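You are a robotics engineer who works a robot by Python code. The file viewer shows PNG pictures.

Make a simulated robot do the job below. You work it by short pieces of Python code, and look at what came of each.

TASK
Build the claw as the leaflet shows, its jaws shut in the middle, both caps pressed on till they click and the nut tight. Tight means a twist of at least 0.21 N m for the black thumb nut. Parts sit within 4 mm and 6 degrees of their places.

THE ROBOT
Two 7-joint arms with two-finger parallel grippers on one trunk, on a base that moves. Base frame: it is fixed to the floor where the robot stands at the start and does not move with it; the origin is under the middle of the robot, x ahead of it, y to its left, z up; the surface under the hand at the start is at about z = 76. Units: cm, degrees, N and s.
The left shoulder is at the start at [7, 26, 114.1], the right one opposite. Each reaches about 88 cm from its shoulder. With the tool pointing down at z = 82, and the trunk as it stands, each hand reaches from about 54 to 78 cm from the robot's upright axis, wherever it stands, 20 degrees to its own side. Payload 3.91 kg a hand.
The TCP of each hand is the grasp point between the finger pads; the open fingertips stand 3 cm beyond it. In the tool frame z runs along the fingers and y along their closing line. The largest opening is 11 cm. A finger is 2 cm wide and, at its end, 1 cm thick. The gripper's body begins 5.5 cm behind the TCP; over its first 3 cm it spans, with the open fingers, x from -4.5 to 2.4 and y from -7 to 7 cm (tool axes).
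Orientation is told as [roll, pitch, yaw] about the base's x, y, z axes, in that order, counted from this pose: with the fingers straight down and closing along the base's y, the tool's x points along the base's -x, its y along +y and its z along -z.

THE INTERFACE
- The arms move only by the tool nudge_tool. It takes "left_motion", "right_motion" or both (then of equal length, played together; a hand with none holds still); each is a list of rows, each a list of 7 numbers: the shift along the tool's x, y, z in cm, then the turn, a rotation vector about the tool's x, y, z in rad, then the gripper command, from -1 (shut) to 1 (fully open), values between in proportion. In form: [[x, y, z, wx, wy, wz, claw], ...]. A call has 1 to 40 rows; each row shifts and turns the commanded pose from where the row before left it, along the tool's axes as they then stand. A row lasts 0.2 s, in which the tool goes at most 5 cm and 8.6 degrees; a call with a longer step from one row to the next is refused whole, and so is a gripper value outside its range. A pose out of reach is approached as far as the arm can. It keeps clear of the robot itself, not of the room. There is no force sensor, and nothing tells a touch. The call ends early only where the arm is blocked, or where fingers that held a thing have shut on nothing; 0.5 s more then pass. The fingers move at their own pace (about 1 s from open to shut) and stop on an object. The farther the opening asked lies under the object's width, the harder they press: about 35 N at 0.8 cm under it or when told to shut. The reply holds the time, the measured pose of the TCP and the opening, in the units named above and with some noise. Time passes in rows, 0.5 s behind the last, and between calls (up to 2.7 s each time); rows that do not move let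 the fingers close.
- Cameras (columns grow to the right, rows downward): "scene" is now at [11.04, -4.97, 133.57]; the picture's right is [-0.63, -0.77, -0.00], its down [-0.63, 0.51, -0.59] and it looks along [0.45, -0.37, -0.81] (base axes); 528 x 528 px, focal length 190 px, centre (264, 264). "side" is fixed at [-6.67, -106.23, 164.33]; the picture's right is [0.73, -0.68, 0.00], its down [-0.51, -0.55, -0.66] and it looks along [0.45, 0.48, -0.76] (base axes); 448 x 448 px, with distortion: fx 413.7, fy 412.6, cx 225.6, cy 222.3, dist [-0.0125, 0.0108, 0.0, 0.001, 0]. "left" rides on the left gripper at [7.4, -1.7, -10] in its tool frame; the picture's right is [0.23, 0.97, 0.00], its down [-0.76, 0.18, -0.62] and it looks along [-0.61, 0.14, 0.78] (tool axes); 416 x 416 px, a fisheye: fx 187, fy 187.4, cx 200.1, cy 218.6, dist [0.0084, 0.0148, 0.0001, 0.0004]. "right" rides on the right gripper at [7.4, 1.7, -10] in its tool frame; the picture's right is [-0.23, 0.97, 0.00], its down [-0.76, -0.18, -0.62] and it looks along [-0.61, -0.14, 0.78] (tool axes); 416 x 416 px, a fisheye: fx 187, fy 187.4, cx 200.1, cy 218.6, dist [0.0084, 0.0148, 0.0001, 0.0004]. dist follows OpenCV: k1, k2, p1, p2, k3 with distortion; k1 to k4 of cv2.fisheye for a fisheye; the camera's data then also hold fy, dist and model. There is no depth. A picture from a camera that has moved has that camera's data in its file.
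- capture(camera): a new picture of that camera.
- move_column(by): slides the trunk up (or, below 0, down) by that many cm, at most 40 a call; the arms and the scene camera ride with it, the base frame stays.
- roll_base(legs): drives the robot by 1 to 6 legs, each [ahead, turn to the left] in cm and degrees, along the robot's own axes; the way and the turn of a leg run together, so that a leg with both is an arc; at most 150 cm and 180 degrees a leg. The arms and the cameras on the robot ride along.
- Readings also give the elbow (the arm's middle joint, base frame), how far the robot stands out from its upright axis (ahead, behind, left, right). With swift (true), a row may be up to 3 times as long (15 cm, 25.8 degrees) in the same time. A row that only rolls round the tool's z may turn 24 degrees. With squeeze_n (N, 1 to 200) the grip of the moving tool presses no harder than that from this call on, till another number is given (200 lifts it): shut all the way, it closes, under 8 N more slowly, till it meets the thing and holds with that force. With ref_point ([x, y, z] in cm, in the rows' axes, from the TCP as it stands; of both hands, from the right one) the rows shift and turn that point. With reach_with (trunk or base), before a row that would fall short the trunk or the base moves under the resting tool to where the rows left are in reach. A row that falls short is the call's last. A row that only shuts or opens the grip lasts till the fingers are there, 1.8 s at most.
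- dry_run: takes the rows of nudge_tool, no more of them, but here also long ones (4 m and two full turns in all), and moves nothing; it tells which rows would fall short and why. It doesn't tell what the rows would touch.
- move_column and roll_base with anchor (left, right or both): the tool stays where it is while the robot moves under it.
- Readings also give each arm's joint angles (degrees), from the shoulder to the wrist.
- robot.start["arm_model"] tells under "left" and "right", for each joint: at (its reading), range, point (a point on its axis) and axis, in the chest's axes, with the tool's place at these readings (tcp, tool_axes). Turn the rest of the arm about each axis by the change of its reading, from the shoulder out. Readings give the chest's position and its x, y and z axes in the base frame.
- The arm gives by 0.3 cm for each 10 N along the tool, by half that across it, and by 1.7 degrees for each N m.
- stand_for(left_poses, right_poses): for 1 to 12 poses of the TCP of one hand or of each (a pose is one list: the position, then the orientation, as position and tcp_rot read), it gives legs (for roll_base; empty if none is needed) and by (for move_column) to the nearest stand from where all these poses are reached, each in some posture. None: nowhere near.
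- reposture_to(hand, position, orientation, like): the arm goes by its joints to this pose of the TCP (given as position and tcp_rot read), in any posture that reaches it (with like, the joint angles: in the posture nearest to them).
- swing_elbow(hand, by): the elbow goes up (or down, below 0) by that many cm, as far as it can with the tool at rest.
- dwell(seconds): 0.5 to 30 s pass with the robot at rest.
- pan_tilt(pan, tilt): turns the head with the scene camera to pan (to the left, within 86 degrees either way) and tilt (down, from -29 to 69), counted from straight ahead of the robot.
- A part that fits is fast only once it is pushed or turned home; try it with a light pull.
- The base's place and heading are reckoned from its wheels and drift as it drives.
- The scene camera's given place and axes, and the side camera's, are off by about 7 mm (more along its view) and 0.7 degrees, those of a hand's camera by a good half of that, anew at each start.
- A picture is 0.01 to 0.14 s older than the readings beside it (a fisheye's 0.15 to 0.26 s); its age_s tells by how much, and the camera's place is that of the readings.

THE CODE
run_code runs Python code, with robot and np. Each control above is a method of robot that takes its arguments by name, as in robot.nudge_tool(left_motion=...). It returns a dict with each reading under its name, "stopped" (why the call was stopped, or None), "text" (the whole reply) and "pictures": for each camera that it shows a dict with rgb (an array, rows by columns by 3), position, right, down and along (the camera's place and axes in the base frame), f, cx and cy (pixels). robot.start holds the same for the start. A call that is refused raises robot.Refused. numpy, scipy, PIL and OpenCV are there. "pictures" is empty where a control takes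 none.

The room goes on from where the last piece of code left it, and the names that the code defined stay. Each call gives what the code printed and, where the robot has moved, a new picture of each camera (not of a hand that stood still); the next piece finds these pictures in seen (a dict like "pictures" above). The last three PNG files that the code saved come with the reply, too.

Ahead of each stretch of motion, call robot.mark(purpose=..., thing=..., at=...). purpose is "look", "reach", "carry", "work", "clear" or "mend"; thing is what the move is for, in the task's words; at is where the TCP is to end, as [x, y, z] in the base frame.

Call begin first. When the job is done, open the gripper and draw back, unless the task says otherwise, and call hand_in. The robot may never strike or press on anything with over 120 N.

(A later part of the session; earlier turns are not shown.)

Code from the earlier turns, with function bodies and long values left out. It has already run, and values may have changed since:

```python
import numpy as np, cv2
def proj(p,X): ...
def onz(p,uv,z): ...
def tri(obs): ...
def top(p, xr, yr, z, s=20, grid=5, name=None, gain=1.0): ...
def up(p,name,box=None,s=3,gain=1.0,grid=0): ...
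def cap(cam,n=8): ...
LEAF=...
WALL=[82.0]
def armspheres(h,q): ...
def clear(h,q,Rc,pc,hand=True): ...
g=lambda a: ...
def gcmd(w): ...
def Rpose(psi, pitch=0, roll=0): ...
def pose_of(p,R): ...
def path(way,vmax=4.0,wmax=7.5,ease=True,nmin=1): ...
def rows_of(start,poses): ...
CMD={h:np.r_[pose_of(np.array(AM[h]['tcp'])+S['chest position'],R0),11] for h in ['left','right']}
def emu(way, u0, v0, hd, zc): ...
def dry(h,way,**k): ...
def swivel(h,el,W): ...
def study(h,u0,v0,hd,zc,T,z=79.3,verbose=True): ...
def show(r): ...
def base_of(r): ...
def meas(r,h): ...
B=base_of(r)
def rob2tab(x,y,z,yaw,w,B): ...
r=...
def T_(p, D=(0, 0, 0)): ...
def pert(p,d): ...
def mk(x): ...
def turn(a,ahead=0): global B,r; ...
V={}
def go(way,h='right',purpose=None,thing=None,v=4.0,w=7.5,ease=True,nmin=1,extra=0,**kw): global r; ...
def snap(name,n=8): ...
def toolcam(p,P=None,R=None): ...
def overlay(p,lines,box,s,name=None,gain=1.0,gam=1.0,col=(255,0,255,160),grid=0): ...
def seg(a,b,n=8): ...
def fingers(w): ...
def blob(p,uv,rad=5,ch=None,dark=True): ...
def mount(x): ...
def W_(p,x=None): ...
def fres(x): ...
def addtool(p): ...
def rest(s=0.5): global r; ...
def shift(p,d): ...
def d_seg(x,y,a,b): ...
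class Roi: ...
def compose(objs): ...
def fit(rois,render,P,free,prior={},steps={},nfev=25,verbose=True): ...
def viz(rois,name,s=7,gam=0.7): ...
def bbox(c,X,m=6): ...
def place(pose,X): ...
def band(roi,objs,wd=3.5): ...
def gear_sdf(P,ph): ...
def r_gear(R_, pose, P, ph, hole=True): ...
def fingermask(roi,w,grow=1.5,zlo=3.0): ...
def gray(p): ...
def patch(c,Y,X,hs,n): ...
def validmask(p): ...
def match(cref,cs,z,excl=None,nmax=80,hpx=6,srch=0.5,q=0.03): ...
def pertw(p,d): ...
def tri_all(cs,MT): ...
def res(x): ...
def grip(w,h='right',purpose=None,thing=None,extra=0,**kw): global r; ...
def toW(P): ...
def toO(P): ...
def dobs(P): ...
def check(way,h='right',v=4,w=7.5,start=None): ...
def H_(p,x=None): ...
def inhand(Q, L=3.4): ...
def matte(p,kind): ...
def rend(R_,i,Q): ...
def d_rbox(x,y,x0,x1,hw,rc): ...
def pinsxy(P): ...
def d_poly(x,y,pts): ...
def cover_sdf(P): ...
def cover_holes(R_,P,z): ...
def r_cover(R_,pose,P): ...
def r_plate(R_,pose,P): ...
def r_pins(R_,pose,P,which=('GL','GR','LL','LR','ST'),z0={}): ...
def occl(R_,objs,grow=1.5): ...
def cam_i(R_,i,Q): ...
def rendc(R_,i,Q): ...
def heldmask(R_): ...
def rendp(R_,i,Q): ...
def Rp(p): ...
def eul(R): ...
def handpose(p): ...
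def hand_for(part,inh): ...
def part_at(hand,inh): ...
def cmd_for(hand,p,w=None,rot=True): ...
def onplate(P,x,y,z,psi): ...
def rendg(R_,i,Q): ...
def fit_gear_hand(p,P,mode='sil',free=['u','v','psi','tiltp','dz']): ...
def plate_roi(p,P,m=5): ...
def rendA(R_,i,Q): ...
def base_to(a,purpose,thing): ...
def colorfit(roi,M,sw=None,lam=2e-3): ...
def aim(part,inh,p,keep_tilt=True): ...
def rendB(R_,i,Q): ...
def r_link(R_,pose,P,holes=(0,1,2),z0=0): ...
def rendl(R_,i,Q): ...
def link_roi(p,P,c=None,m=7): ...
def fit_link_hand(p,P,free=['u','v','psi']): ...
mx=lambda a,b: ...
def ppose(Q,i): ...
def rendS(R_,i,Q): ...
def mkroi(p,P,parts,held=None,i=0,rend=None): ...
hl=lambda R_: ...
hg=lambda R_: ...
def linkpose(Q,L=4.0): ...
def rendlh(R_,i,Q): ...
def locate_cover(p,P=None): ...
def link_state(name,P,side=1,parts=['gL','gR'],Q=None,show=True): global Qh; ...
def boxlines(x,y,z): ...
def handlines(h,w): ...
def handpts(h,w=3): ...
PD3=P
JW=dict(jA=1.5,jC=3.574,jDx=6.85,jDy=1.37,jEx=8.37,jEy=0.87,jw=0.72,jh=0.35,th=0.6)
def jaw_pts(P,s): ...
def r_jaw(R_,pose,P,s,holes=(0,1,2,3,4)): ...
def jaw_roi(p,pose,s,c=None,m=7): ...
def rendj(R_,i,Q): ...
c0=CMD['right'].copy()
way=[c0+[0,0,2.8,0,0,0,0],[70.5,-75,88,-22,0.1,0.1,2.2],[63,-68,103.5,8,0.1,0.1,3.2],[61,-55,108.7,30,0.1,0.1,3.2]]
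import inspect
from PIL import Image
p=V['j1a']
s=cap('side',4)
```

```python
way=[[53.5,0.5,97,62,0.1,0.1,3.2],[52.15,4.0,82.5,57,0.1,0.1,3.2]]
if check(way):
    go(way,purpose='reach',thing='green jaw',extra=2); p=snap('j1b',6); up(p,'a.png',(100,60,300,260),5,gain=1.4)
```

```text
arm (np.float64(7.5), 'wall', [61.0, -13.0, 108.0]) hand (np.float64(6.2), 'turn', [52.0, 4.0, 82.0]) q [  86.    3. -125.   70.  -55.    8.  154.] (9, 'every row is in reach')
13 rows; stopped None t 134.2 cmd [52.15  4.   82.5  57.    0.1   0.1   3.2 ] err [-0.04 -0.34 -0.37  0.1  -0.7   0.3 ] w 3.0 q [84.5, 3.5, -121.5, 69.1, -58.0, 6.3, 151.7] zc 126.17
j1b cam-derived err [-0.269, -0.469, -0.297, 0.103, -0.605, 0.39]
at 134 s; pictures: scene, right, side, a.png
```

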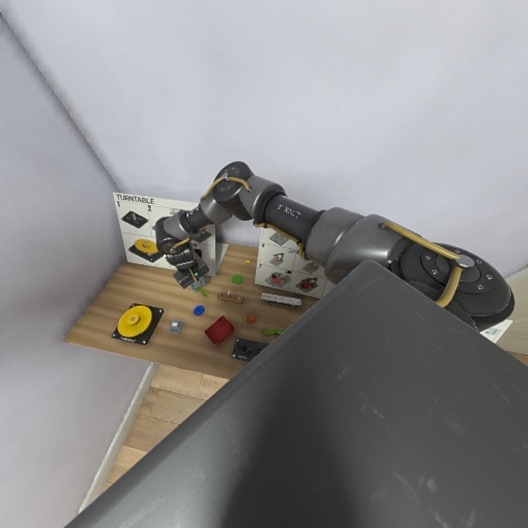

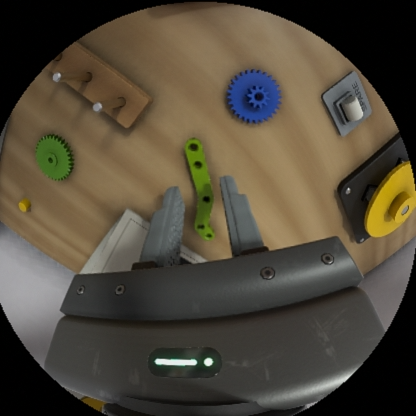

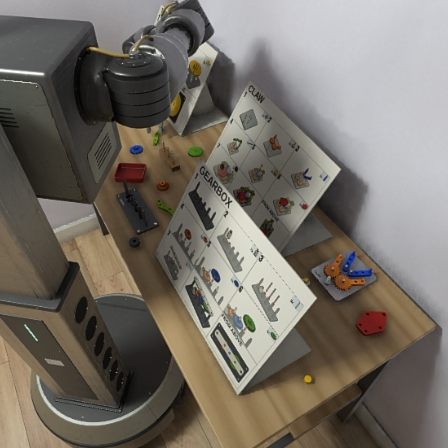

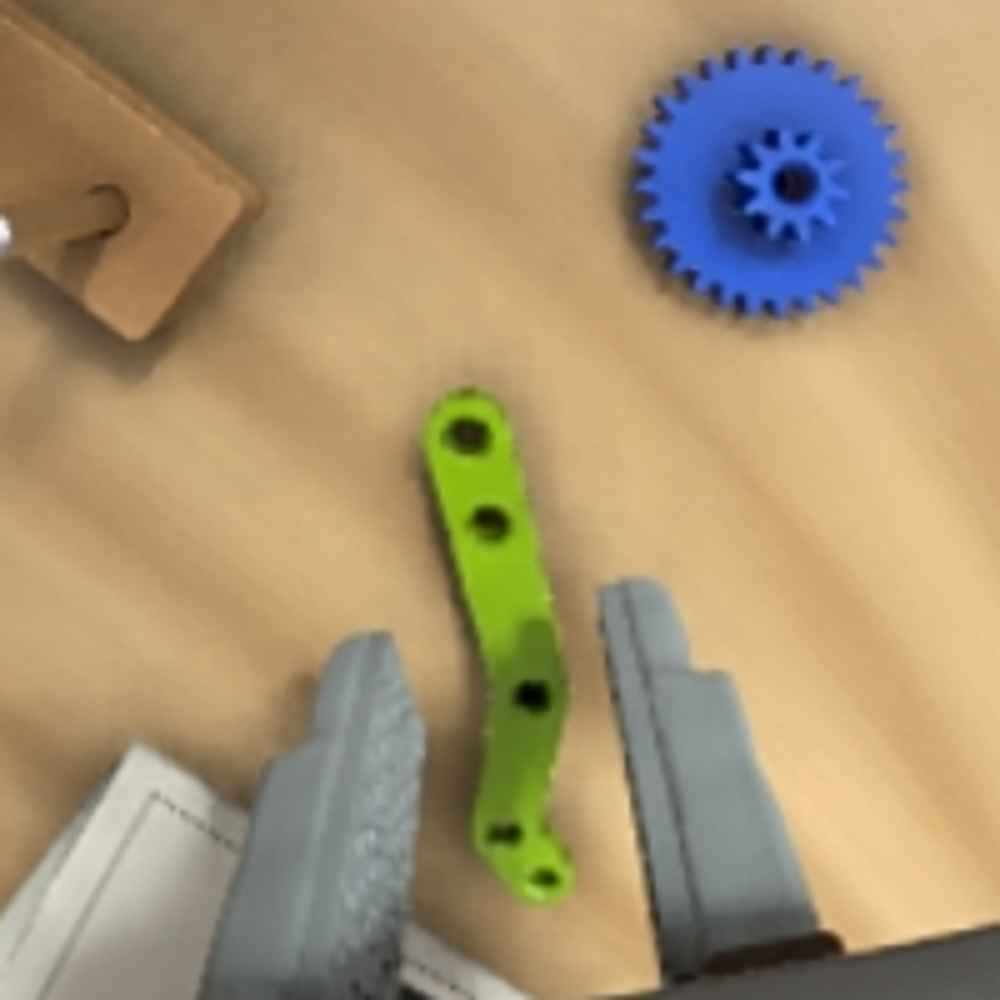

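```python
p=snap('j1b',12)
Q=dict(JW,u=51.2,v=2.2,z=76.6,psi=56.7)
c=W_(p)
for px in [(100+467/5,60+435/5),(100+490/5,60+523/5),(100+532/5,60+695/5),(100+504/5,60+832/5),(100+545/5,60+878/5)]:
    print(onz(c,np.array(px)-0.5,76.6))
for it in range(2):
    R_=jaw_roi(p,(Q['u'],Q['v'],Q['z'],Q['psi']),-1); R_.s=-1; R_.w=band(R_,rendj(R_,0,Q),4)*fingermask(R_,p['w'],2)
    Q=fit([R_],rendj,Q,['u','v','psi']+(['jA','jC','jDx','jDy','jEx','jEy','jw','jh'] if it else []))
viz([R_],'a.png')
print(handpose(p))
QJ1=Q
```

```text
j1b cam-derived err [-0.269, -0.469, -0.297, 0.103, -0.605, 0.39]
[50.21  1.08 76.6 ]
[51.1   2.45 76.6 ]
[53.08  5.45 76.6 ]
[55.92  7.45 76.6 ]
[56.25  9.04 76.6 ]
cost 1607 u=51.394(0.014) v=2.262(0.019) psi=57.009(0.202)
cost 1068 u=51.333(0.013) v=2.503(0.018) psi=56.644(0.368) jA=1.630(0.026) jC=3.170(0.042) jDx=6.506(0.045) jDy=1.228(0.060) jEx=8.224(0.053) jEy=0.755(0.067) jw=0.886(0.013) jh=0.527(0.010)
[51.88  3.53 82.2  57.1  -0.5   0.49]
at 134 s; pictures: a.png
```

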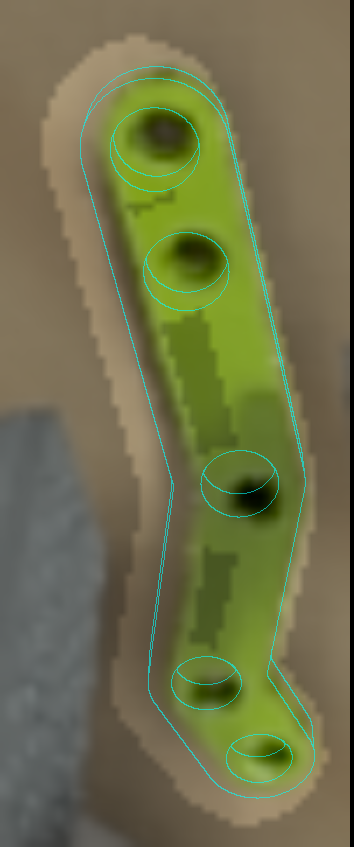

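```python
print({k:(getattr(v,'shape',None)) for k,v in vars(R_).items()})
import dis
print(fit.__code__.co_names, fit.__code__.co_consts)
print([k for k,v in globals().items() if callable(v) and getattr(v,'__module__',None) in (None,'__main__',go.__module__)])
```

```text
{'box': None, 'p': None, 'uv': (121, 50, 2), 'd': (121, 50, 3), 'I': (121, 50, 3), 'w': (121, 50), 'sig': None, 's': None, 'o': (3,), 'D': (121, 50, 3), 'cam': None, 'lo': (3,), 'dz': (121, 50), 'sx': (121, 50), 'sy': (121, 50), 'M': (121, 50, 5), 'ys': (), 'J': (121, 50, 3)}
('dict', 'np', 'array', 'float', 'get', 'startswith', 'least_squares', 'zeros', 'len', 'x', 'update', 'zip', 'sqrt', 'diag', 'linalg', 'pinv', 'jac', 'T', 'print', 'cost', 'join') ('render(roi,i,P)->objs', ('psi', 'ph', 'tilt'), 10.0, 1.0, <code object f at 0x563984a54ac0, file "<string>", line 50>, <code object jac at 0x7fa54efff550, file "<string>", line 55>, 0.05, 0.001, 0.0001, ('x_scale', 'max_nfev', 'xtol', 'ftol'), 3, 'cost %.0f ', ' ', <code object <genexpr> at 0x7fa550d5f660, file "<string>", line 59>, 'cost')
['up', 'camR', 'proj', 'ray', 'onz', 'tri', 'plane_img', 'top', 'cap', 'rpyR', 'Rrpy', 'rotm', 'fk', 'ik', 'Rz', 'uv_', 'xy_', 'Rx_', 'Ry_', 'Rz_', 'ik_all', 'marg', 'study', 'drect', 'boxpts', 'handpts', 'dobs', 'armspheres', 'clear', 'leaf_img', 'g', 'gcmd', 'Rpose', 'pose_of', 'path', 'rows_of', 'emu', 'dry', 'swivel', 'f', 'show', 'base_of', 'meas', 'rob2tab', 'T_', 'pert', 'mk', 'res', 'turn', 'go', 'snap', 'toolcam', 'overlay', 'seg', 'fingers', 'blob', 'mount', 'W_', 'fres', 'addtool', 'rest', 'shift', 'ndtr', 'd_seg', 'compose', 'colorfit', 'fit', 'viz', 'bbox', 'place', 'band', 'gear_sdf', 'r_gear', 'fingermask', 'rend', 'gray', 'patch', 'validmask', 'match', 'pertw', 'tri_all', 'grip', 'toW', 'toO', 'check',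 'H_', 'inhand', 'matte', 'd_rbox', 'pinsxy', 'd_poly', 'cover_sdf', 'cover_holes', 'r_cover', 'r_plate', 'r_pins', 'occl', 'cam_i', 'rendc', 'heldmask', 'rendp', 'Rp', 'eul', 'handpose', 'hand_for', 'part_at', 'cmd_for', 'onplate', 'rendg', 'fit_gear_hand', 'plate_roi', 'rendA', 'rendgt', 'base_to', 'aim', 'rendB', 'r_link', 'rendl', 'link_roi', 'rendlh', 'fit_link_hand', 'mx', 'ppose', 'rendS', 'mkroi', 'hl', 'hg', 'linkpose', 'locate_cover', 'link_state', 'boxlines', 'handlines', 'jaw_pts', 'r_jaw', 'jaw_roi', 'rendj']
at 134 s; pictures: none, as the robot has not moved
```

```python
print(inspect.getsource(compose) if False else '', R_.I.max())
def hole_fit(p,c,X,r0=0.335,rw=0.6,th=0.6,mask=None,free=['u','v'],R3=None):
    # hole with top centre X (in c's frame); returns centre on the same plane
    X=np.array(X,float); R_=Roi(p,bbox(c,X+np.array([[a,b,0] for a in(-rw,rw) for b in(-rw,rw)]),3)); tl=(0,0,0) if R3 is None else tuple(R3)
    def rd(R_,i,Q):
        R_.setcam(c); R_.local((X[0],X[1],X[2])+tl); q=(Q['u'],Q['v']); return [[R_.disc(q,Q['r'],0),R_.disc(q,Q['r'],-th)]]
    Q=dict(u=0.,v=0.,r=r0)
    for it in range(2):
        rd(R_,0,Q); R_.w=(R_.disc((Q['u'],Q['v']),rw,0)>0.7)*1.0*(1 if mask is None else mask(R_))
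        Q=fit([R_],rd,Q,free,verbose=False)
    return place((X[0],X[1],X[2])+tl,[Q['u'],Q['v'],0]),Q['r'],R_
pose=(51.1,2.45,76.6,56.7); hs=[]
for x,y in jaw_pts(JW,-1):
    X,rr,R_=hole_fit(p,c,place(pose,[x,y,0])); hs.append(X); print(np.round(X,3).tolist(),rr)
hs=np.array(hs); d=hs[2]-hs[0]; print('psi AC',np.degrees(np.arctan2(d[1],d[0])),'AB',np.linalg.norm(hs[1]-hs[0]),'BC',np.linalg.norm(hs[2]-hs[1]))
def chroma(R_):
    I=R_.I.astype(float); R_.I=I/(I.sum(-1,keepdims=True)+1e-3*I.max())*I.mean()*3; return R_
def rendjo(R_,i,Q): return [rendj(R_,i,Q)[0][:2]]
Q=dict(JW,u=51.1,v=2.45,z=76.6,psi=56.7)
R_=chroma(jaw_roi(p,pose,-1)); R_.s=-1; o=rendj(R_,0,Q); R_.w=band(R_,[o[0][:2]],3)*fingermask(R_,p['w'],2)*(o[0][2]<0.03)
Q=fit([R_],rendjo,Q,['u','v','psi','jw']); viz([R_],'a.png')
```

```text
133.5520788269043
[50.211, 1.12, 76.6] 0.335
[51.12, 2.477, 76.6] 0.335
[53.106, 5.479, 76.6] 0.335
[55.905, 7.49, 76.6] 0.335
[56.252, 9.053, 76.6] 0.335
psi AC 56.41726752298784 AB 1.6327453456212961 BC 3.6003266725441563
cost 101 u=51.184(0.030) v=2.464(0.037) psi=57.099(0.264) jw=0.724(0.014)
at 134 s; pictures: a.png
```

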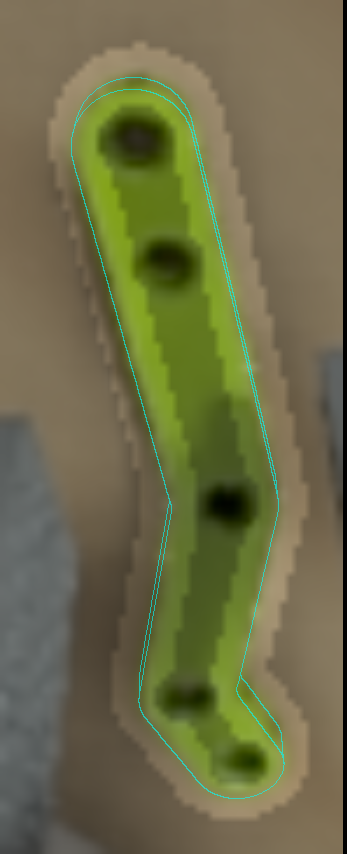

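```python
g_=place((51.10,2.44,76.6,56.45),[2.2,0,0])
tgt=cmd_for([g_[0],g_[1],79.04,56.45,0,0],p,2.4); print(tgt)
mid=tgt.copy(); mid[2]=80.8; mid[6]=2.8
if check([mid,tgt]):
    go([mid,tgt],purpose='reach',thing='green jaw',v=1.2,extra=1); p=snap('j1c',6); up(p,'a.png',(140,110,260,250),7,gain=1.6)
```

```text
[52.58  4.74 79.34 56.35  0.6  -0.39  2.4 ]
arm (np.float64(11.8), 'turn', [53.0, 5.0, 79.0]) hand (np.float64(4.7), 'turn', [53.0, 5.0, 79.0]) q [  81.    1. -124.   62.  -56.    6.  150.] (1, 'every row is in reach')
6 rows; stopped None t 135.7 cmd [52.58  4.74 79.34 56.35  0.6  -0.39  2.4 ] err [-0.32 -0.26 -0.25  0.25 -0.5   0.09] w 2.39 q [80.7, 0.8, -123.1, 61.7, -56.5, 6.2, 149.1] zc 126.17
j1c cam-derived err [-0.277, -0.463, -0.273, 0.297, -0.361, -0.057]
at 136 s; pictures: scene, right, side, a.png
```

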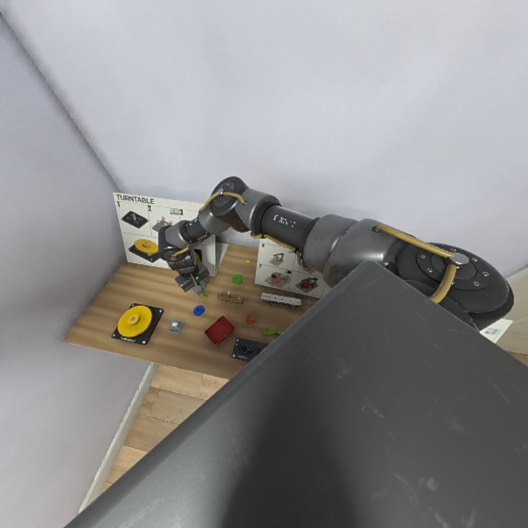

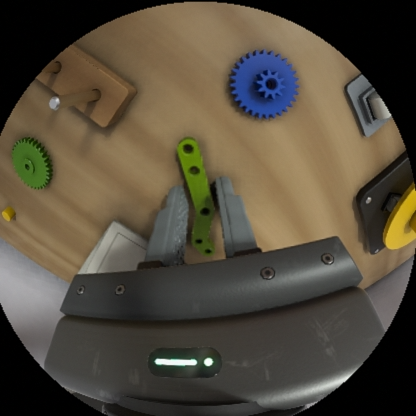

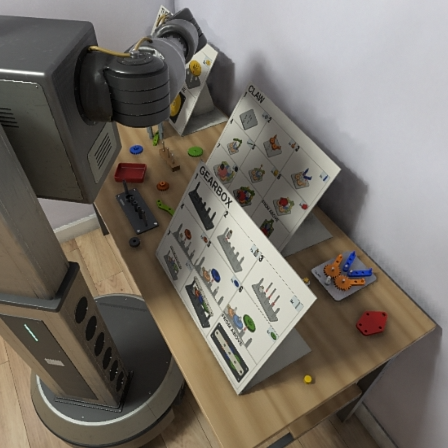

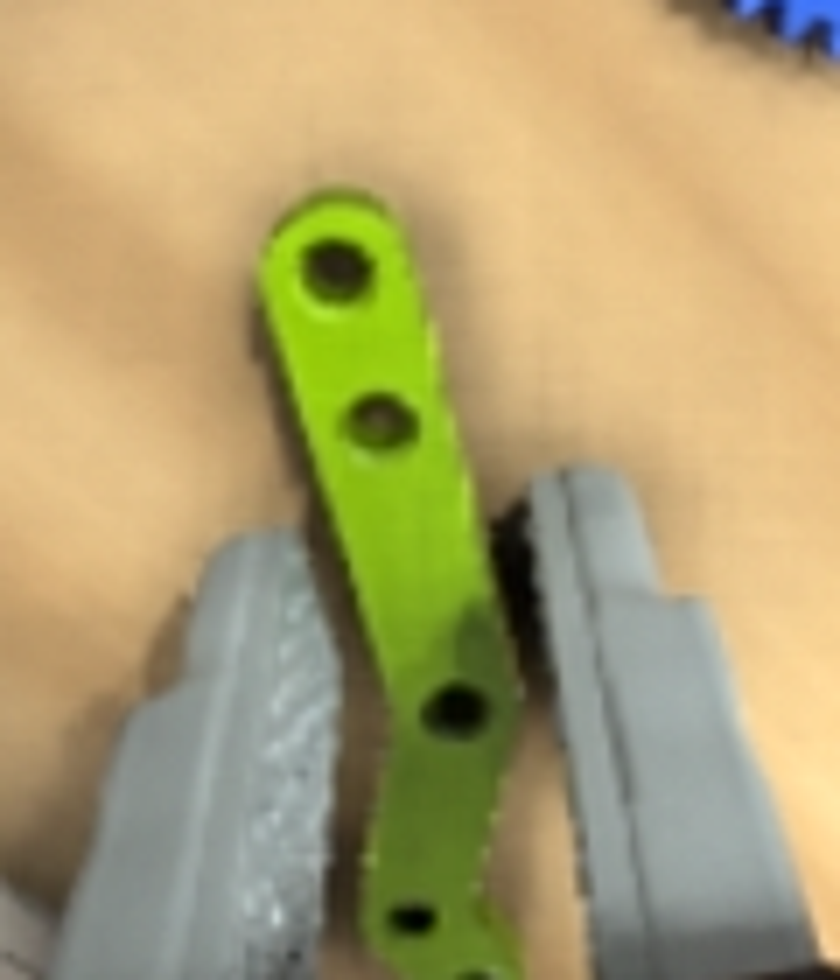

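```python
def jaw_holes(p,c,pose,s,ks=(0,1,2),w=None):
    hs=[]
    for k in ks:
        x,y=jaw_pts(JW,s)[k]; X,rr,R_=hole_fit(p,c,place(pose,[x,y,0]),mask=lambda R_:fingermask(R_,w or p['w'],1)); hs.append(X)
    hs=np.array(hs); d=hs[2]-hs[0]
    print(np.round(hs,3).tolist(),'psi %.2f AB %.3f BC %.3f AC %.3f'%(np.degrees(np.arctan2(d[1],d[0])),np.linalg.norm(hs[1]-hs[0]),np.linalg.norm(hs[2]-hs[1]),np.linalg.norm(d))); return hs
p=snap('j1c',12); print(handpose(p))
h1=jaw_holes(p,H_(p),(-2.2,0,-2.4,0),-1,(0,1,2,3))
h2=jaw_holes(p,W_(p),(51.1,2.45,76.6,56.45),-1,(0,1,2,3))
for k in range(4):
    print(tri([(W_(V['j1b']),proj(W_(V['j1b']),hs[k])),(W_(p),proj(W_(p),h2[k]))]))
```

```text
j1c cam-derived err [-0.277, -0.463, -0.273, 0.297, -0.361, -0.057]
[52.31  4.28 79.06 56.64  0.24 -0.45]
[[-3.792, 0.004, -2.4], [-2.178, 0.02, -2.4], [1.427, -0.006, -2.4], [4.572, -1.282, -2.4]] psi -0.10 AB 1.614 BC 3.605 AC 5.219
[[50.254, 1.121, 76.6], [51.133, 2.484, 76.6], [53.154, 5.502, 76.6], [55.983, 7.457, 76.6]] psi 56.50 AB 1.622 BC 3.632 AC 5.255
(array([50.04,  0.99, 77.35]), [0.07902862900476289, 0.10105438288969894])
(array([51.06,  2.42, 76.82]), [0.03045133648513401, 0.03807167782935514])
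(array([52.92,  5.27, 77.04]), [0.0328491376436094, 0.03983311057761882])
(array([55.72,  7.26, 76.93]), [0.32520271626641717, 0.38132022429939555])
at 136 s; pictures: none, as the robot has not moved
```

```python
grip(0,purpose='reach',thing='green jaw',squeeze_n=20); rest()
p=snap('j1d',10); up(p,'a.png',(140,110,260,250),7,gain=1.6)
h3=jaw_holes(p,H_(p),(-2.2,0,-2.4,0),-1,(0,1,2),w=1.3)
```

```text
grip 1.31 None 137.1 [-0.34 -0.26 -0.3   0.25 -0.5   0.09]
j1d cam-derived err [-0.278, -0.445, -0.322, 0.297, -0.358, -0.074]
[[-3.811, 0.028, -2.4], [-2.221, 0.032, -2.4], [1.452, 0.017, -2.4]] psi -0.12 AB 1.591 BC 3.673 AC 5.263
at 138 s; pictures: scene, right, side, a.png
```

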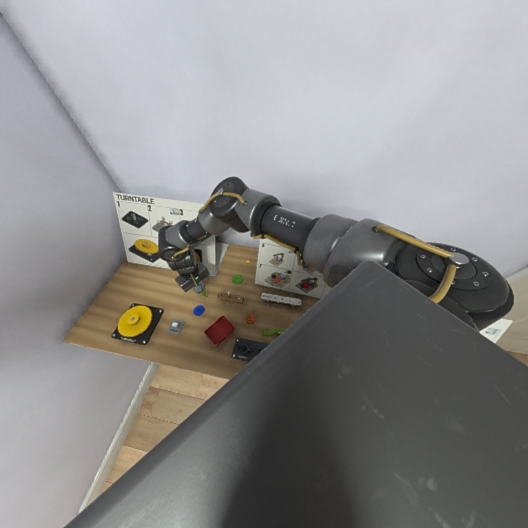

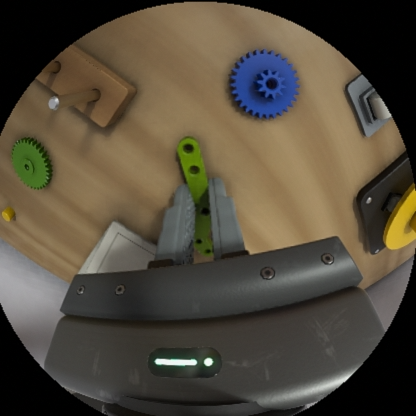

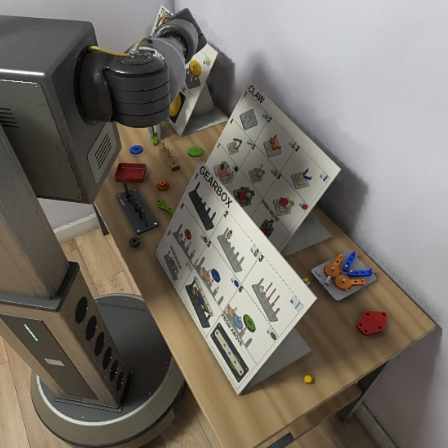

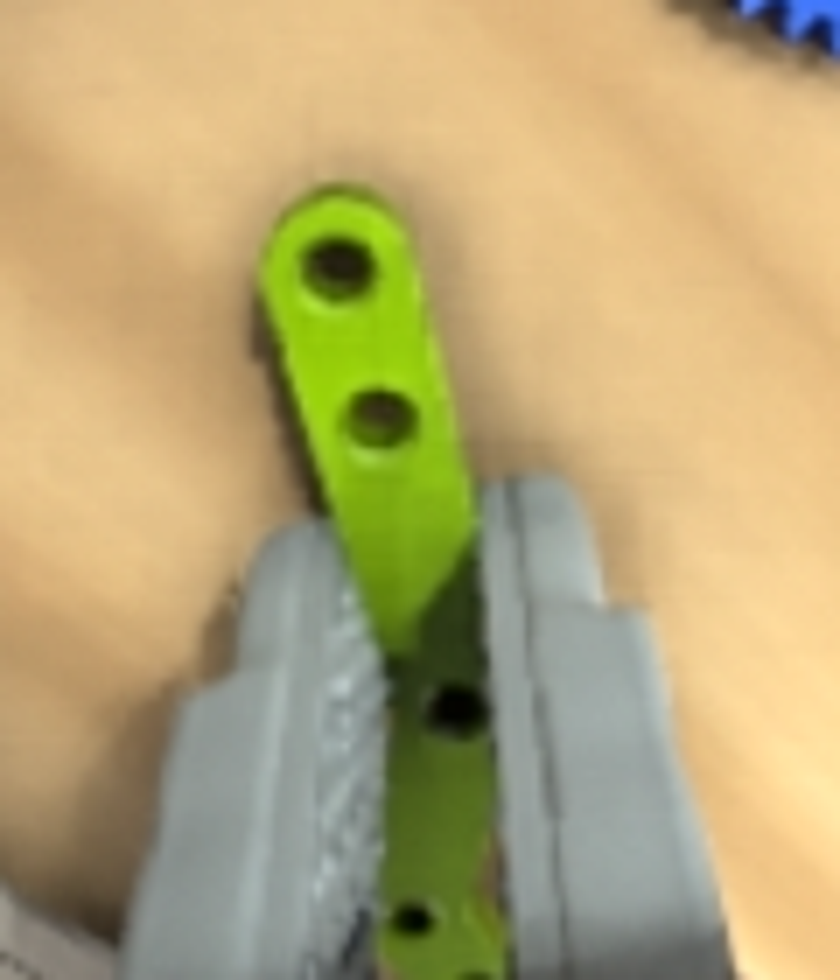

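```python
c0=CMD['right'].copy()
way=[c0+[0,0,4,0,0,0,0],[53.5,0.5,99,58,0.2,0,0],[58,-7,107,57,0.1,0.1,0],[64.5,-15,108.7,52,0.1,0.1,0]]
if check(way):
    go(way,purpose='carry',thing='green jaw'); 
    if not r['stopped']:
        base_to(-42,'carry','green jaw'); p=snap('j1e',6); up(p,'a.png',(140,110,260,250),7,gain=1.4); print(B)
```

```text
arm (np.float64(6.0), 'wall', [64.0, -15.0, 109.0]) hand (np.float64(4.8), 'turn', [53.0, 5.0, 80.0]) q [ 118.   41. -116.  110.  -76.   17.  155.] (11, 'every row is in reach')
13 rows; stopped None t 140.6 cmd [ 64.5 -15.  108.7  52.    0.1   0.1   0. ] err [-0.   -0.06 -0.15  0.3  -0.6   0.3 ] w 1.31 q [120.6, 39.6, -120.4, 109.6, -72.9, 19.0, 154.4] zc 125.98
stopped None t 143.3
left [ 46.4    6.29 118.07  82.     0.2   -0.1 ] w 11.0 q [144.7, 47.0, -129.0, 123.2, -75.1, 31.1, -127.2] el [ 27.  21. 147.]
right [ 62.27 -58.09 108.38   9.1   -0.6    0.3 ] w 1.31 q [120.5, 39.5, -120.3, 109.5, -73.0, 19.0, 154.4] el [ 49. -77. 140.]
base [  8.86 -33.37] 7.2 chest z 126.03
cmd [ 62.17 -57.61 108.7    8.9    0.1    0.1    0.  ]
j1e cam-derived err [0.094, -0.524, -0.259, 0.261, -0.616, 0.065]
[  8.86 -33.37   7.2 ]
at 144 s; pictures: scene, right, left, side, a.png
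```

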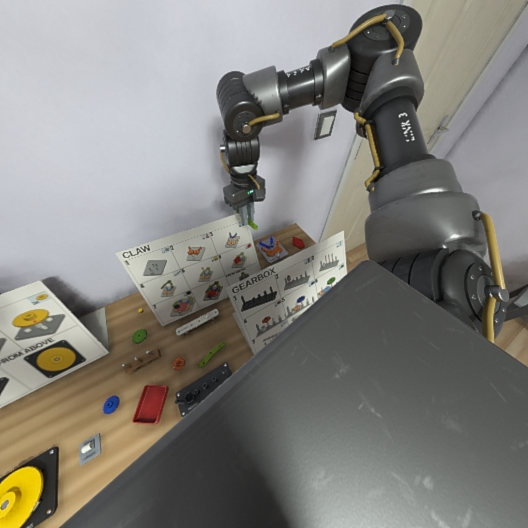

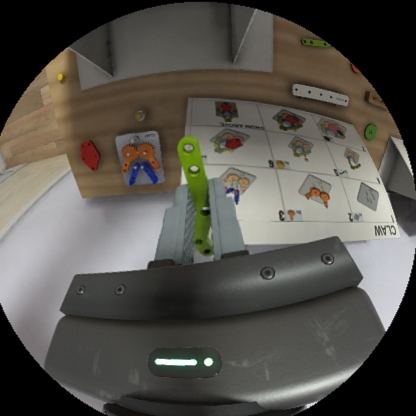

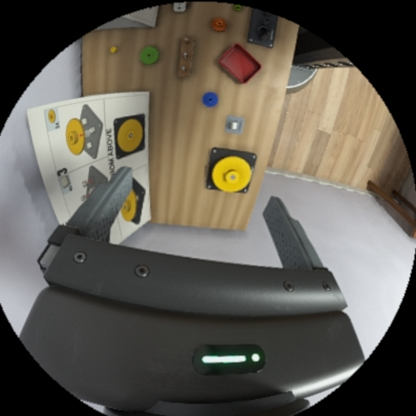

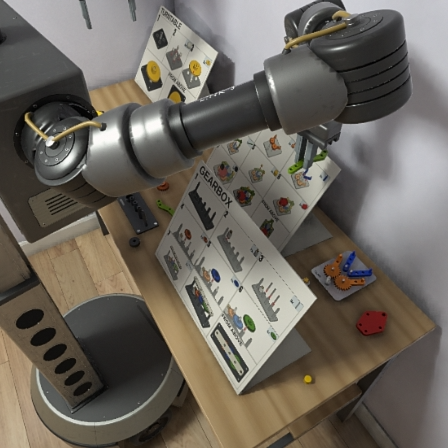

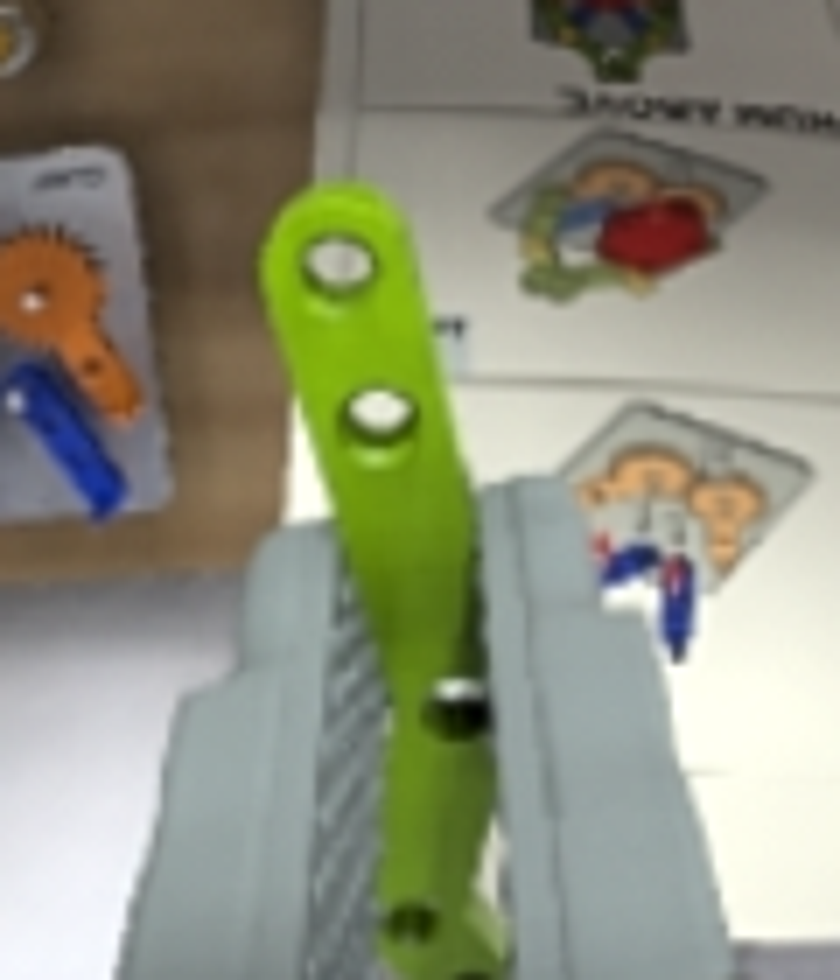

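```python
p=snap('j1e',14)
def jpose(Q): return np.array([Q['u'],Q['v'],Q['z'],Q['psi'],Q['tiltp'],Q['tiltr']])
def rendjh(R_,i,Q):
    R_.setcam(H_(R_.p)); o=r_jaw(R_,jpose(Q),Q,R_.s)[0]
    return [o[2:]] if R_.mode=='h' else [o[:2]]
def jaw_hand_rois(p,Q,s,ks=(0,1,2),outline=True):
    rs=[]; c=H_(p); po=jpose(Q)
    for k in ks:
        x,y=jaw_pts(Q,s)[k]; R_=Roi(p,bbox(c,place(po,[[x+a,y+b,0] for a in(-.6,.6) for b in(-.6,.6)]),3)); R_.s=s; R_.mode='h'; rendjh(R_,0,Q)
        R_.w=(R_.disc((x,y),0.6,0)>0.7)*fingermask(R_,1.3,1); rs.append(R_)
    if outline:
        R_=Roi(p,bbox(c,place(po,[[x,y,z] for x in(-2.4,0.6) for y in(-.75,.75) for z in(0,-.6)]),5)); R_.s=s; R_.mode='o'; R_.setcam(c); o=r_jaw(R_,po,Q,s)
        R_.w=band(R_,[o[0][:2]],3)*fingermask(R_,1.3,3)*(o[0][2]<0.03); rs.append(R_)
    return rs
QJ=dict(JW,u=-2.23,v=0.03,z=-2.35,psi=0,tiltp=0,tiltr=0)
rs=jaw_hand_rois(p,QJ,-1,(0,1,2,3))
Q=fit(rs,rendjh,QJ,['u','v','psi','z','th','jh','jA','jw']); viz(rs,'a.png',12)
Q2=fit(rs,rendjh,Q,['u','v','psi','z','th','jh','jA','jw','tiltp'])
Q3=fit(rs[:3],rendjh,dict(Q,th=0.6,z=-2.4),['u','v','psi','jh','jA','jC'])
R_=mkroi(p,PD3,['gL','gR','lL','lR']); PJ=fit([R_],rendS,PD3,['u','v','psi'])
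```

```text
j1e cam-derived err [0.094, -0.524, -0.259, 0.261, -0.616, 0.065]
cost 678 u=-2.183(0.028) v=0.006(0.010) psi=0.071(0.213) z=-2.429(0.050) th=0.586(0.040) jh=0.325(0.009) jA=1.608(0.021) jw=0.710(0.012)
cost 674 u=-2.076(0.077) v=-0.033(0.028) psi=0.233(0.248) z=-2.699(0.186) th=0.602(0.045) jh=0.327(0.009) jA=1.632(0.026) jw=0.726(0.017) tiltp=1.581(1.124)
cost 379 u=-2.193(0.011) v=0.009(0.010) psi=-0.157(0.319) jh=0.325(0.008) jA=1.601(0.019) jC=3.569(0.016)
cost 583 u=66.444(0.015) v=-72.934(0.014) psi=-2.106(0.189)
at 144 s; pictures: a.png
```

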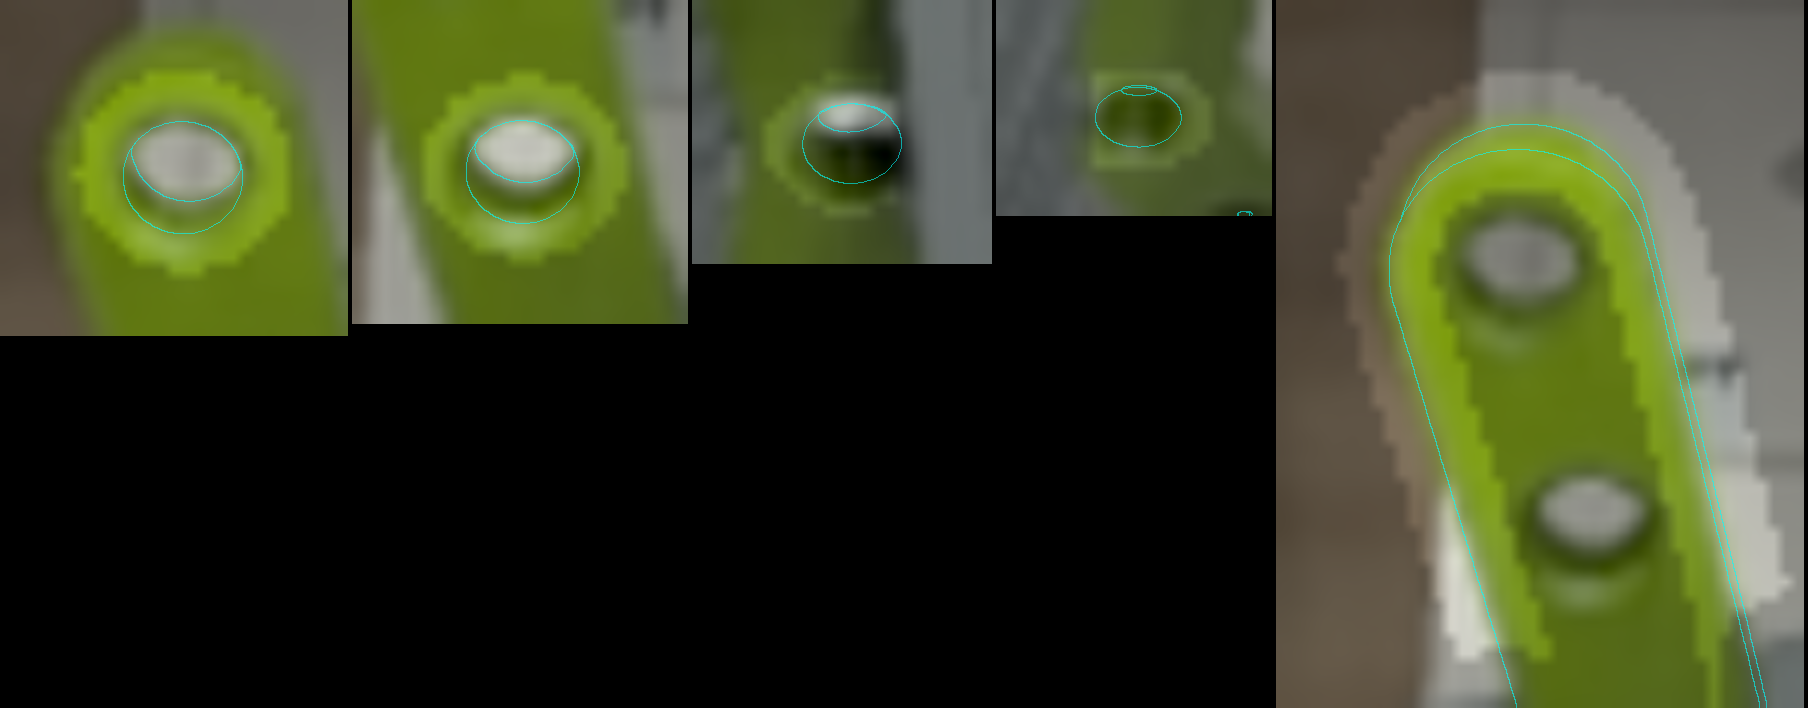

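```python
JW.update(jA=1.6,jh=0.328)
QJ=dict(JW,u=-2.193,v=0.009,z=-2.41,psi=0,tiltp=0,tiltr=0)
def pegs(P,s):
    n='L' if s>0 else 'R'
    g=place(onplate(P,P['g%sx'%n],s*2+P['g%sy'%n],0.6,P['psi'+n]),[4.8,0,0]); l=place(onplate(P,3.4+P['l%sx'%n],s*0.9+P['l%sy'%n],0.6,P['psil'+n]),[4.8,0,0]); return g,l
gp,lp=pegs(PJ,1); d=lp-gp; ps=np.degrees(np.arctan2(d[1],d[0])); print(gp,lp,np.linalg.norm(d),ps)
hf=hand_for(np.r_[gp+[0,0,0.6],ps,0,0],jpose(QJ)); print(hf)
t=cmd_for(hf+[-0.3,-1.7,8,0,0,0],p); print(t)
way=[[69,-68.5,107.7,-8,0.3,0,0],[71.5,-71.2,101,-17,0.4,0,0],t]
if check(way):
    go(way,purpose='carry',thing='green jaw',extra=2); p=snap('p5a',12); up(p,'a.png',(110,90,270,250),6,gain=1.5)
```

```text
[ 70.9  -68.88  77.32] [ 74.31 -70.09  77.32] 3.6157461935973316 -19.459836441674224
[ 72.97 -69.62  80.33 -19.46  -0.     0.  ]
[ 72.57 -70.8   88.59 -19.72   0.62  -0.07   0.  ]
arm (np.float64(3.0), 'wall', [73.0, -71.0, 89.0]) hand (np.float64(3.0), 'wall', [73.0, -71.0, 89.0]) q [  94.   40. -129.   70.  -57.   14.  150.] (9, 'every row is in reach')
12 rows; stopped None t 146.3 cmd [ 72.57 -70.8   88.59 -19.72   0.62  -0.07   0.  ] err [ 0.01 -0.26 -0.31  0.32 -0.62 -0.03] w 1.31 q [90.7, 40.8, -120.7, 67.0, -62.2, 11.7, 145.4] zc 126.1
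p5a cam-derived err [-0.184, -0.166, -0.343, 0.406, -0.553, -0.128]
at 146 s; pictures: scene, right, side, a.png
```

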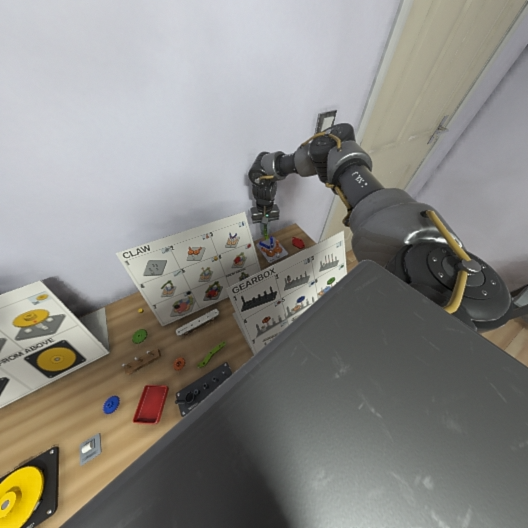

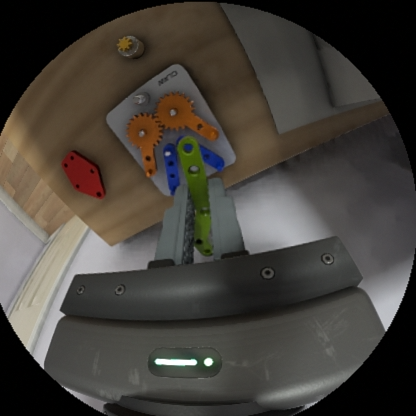

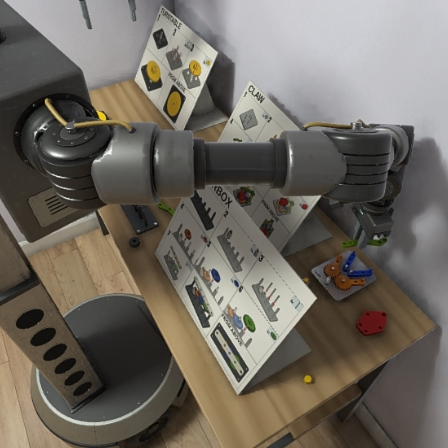

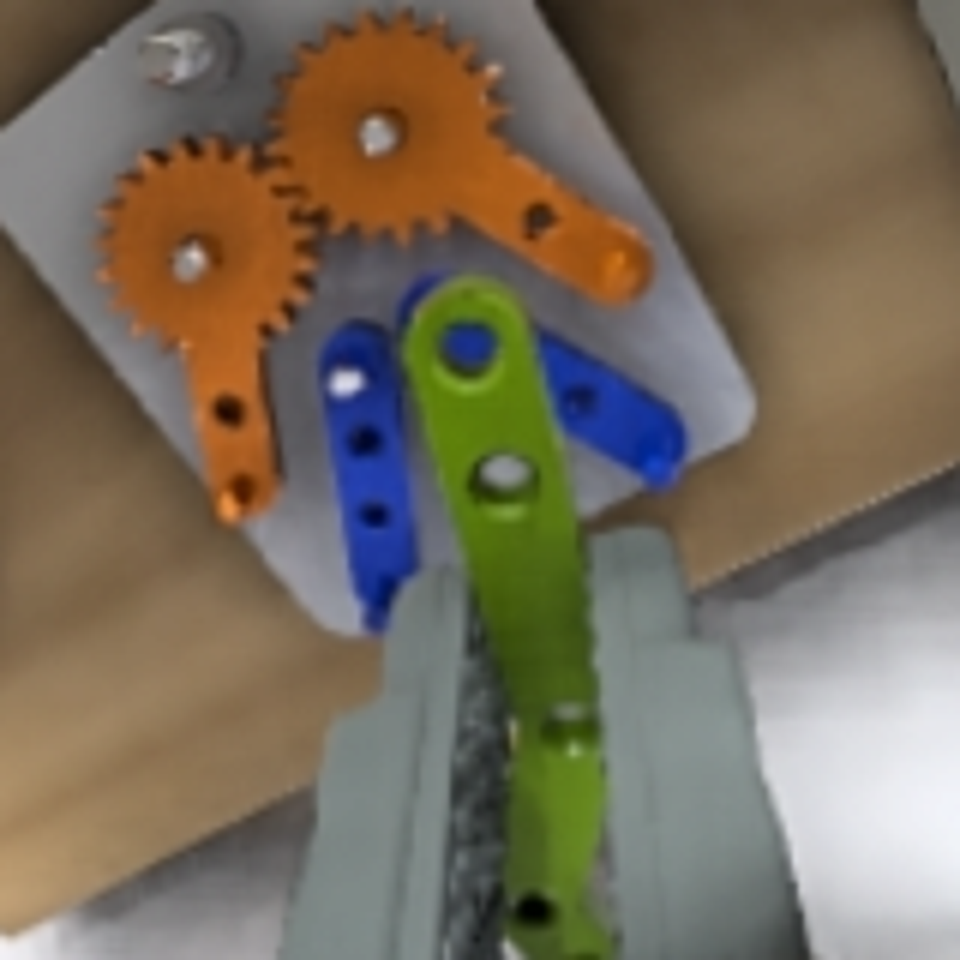

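```python
ALL=['gL','gR','lL','lR']
def hj(R_): return r_jaw(R_,jpose(QJ),QJ,SJ)
SJ=-1
P=dict(PJ)
for it in range(2):
    R_=mkroi(p,P,ALL,hj); P=fit([R_],rendS,P,['u','v','z','psi'])
P=fit([R_],rendS,P,['u','v','z','psi','psiL','psiR','psilL','psilR'])
P5=fit([R_],rendS,P,['u','v','z','psi','psiL','psiR','psilL','psilR','gLx','gLy','gRx','gRy','lLx','lRx'])
viz([R_],'a.png')
for PP in(P,P5):
  for s in(1,-1):
    gp,lp=pegs(PP,s); d=lp-gp; print(gp,lp,np.linalg.norm(d),np.degrees(np.arctan2(d[1],d[0])))
```

```text
cost 1195 u=66.336(0.006) v=-72.509(0.010) z=76.731(0.026) psi=-2.066(0.086)
cost 1289 u=66.337(0.006) v=-72.496(0.008) z=76.748(0.022) psi=-2.099(0.077)
cost 1252 u=66.337(0.006) v=-72.496(0.008) z=76.747(0.022) psi=-2.029(0.108) psiL=25.751(0.307) psiR=-27.856(0.213) psilL=27.204(0.382) psilR=-27.706(0.393)
cost 1181 u=66.352(0.009) v=-72.484(0.009) z=76.766(0.025) psi=-2.039(0.121) psiL=26.158(0.315) psiR=-27.777(0.224) psilL=26.668(0.416) psilR=-27.595(0.458) gLx=-0.007(0.017) gLy=-0.002(0.016) gRx=0.003(0.015) gRy=-0.066(0.013) lLx=-0.006(0.045) lRx=0.006(0.038)
[ 70.83 -68.52  77.35] [ 74.22 -69.67  77.35] 3.583866742753115 -18.82685917751357
[ 70.46 -76.94  77.35] [ 73.92 -75.89  77.35] 3.616403284887951 16.898484199878002
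[ 70.8  -68.52  77.37] [ 74.14 -69.7   77.37] 3.5425195725601646 -19.375618413655687
[ 70.45 -76.94  77.37] [ 73.9  -75.87  77.37] 3.6122139509342075 17.20606641774962
at 146 s; pictures: a.png
```

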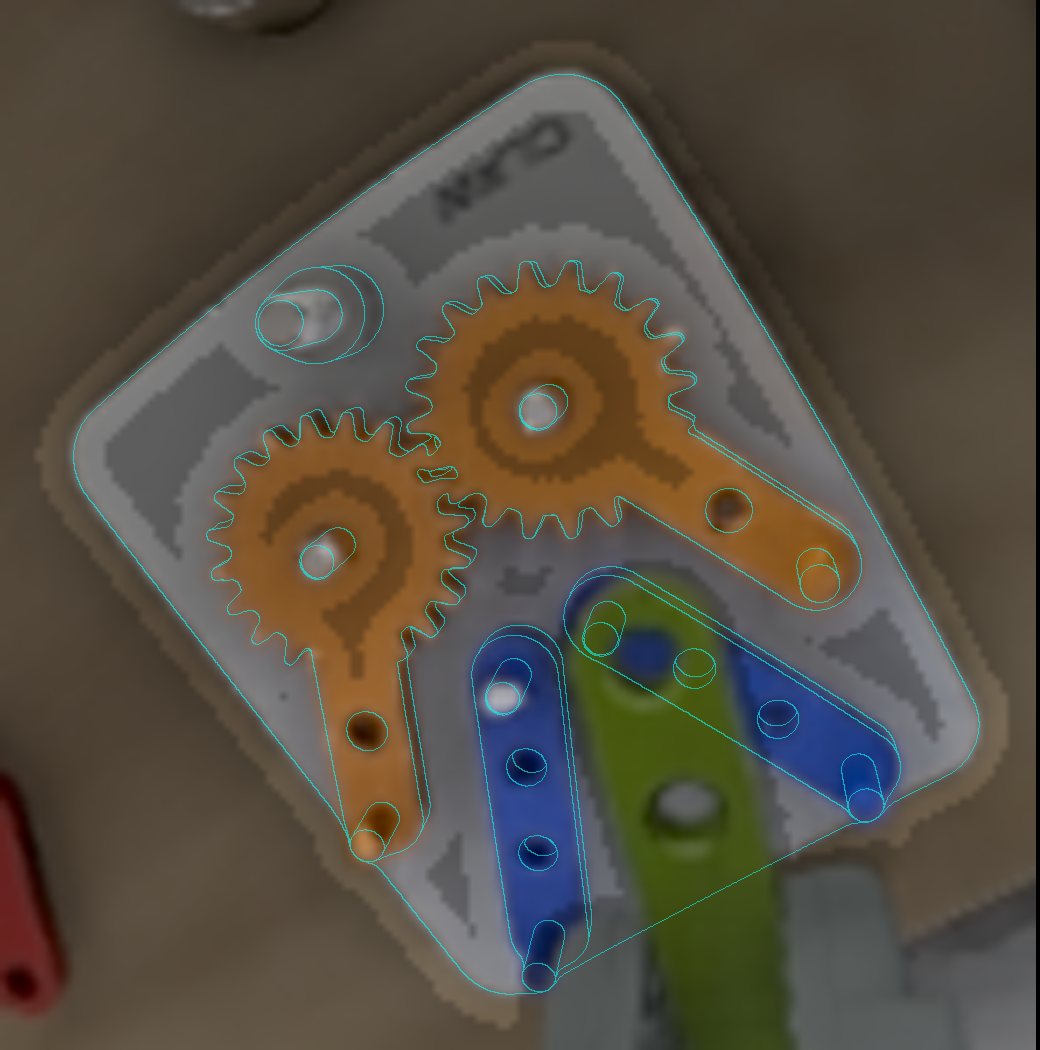

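```python
def jaw_target(P,s,dz=0,off=(0,0)):
    gp,lp=pegs(P,s); d=lp-gp; ps=np.degrees(np.arctan2(d[1],d[0])); m=(gp+lp)/2-d/np.linalg.norm(d)*3.574/2
    return np.r_[m+[off[0],off[1],0.6+dz],ps,0,0]
jt=(jaw_target(P,1,2.0)+jaw_target(P5,1,2.0))/2; t=cmd_for(hand_for(jt,jpose(QJ)),p); print(jt,t)
way=[t+[0,-0.2,1.5,0,0,0,0],t]
if check(way):
    go(way,purpose='carry',thing='green jaw',v=1.6,extra=3); p=snap('p5b',12); up(p,'a.png',(110,90,270,250),6,gain=1.7)
```

```text
[ 70.81 -68.52  79.96 -19.1    0.     0.  ] [ 73.06 -69.08  82.71 -19.51   0.55   0.13   0.  ]
arm (np.float64(2.5), 'wall', [73.0, -69.0, 83.0]) hand (np.float64(2.2), 'claw', [73.0, -69.0, 83.0]) q [  84.   37. -121.   61.  -56.   11.  146.] (2, 'every row is in reach')
9 rows; stopped None t 148.2 cmd [ 73.06 -69.08  82.71 -19.51   0.55   0.13   0.  ] err [-0.19 -0.27 -0.35  0.11 -0.55 -0.33] w 1.31 q [83.1, 36.3, -119.7, 59.9, -57.7, 11.0, 144.8] zc 126.1
p5b cam-derived err [-0.186, -0.179, -0.232, 0.133, -0.493, -0.437]
at 148 s; pictures: scene, right, side, a.png
```

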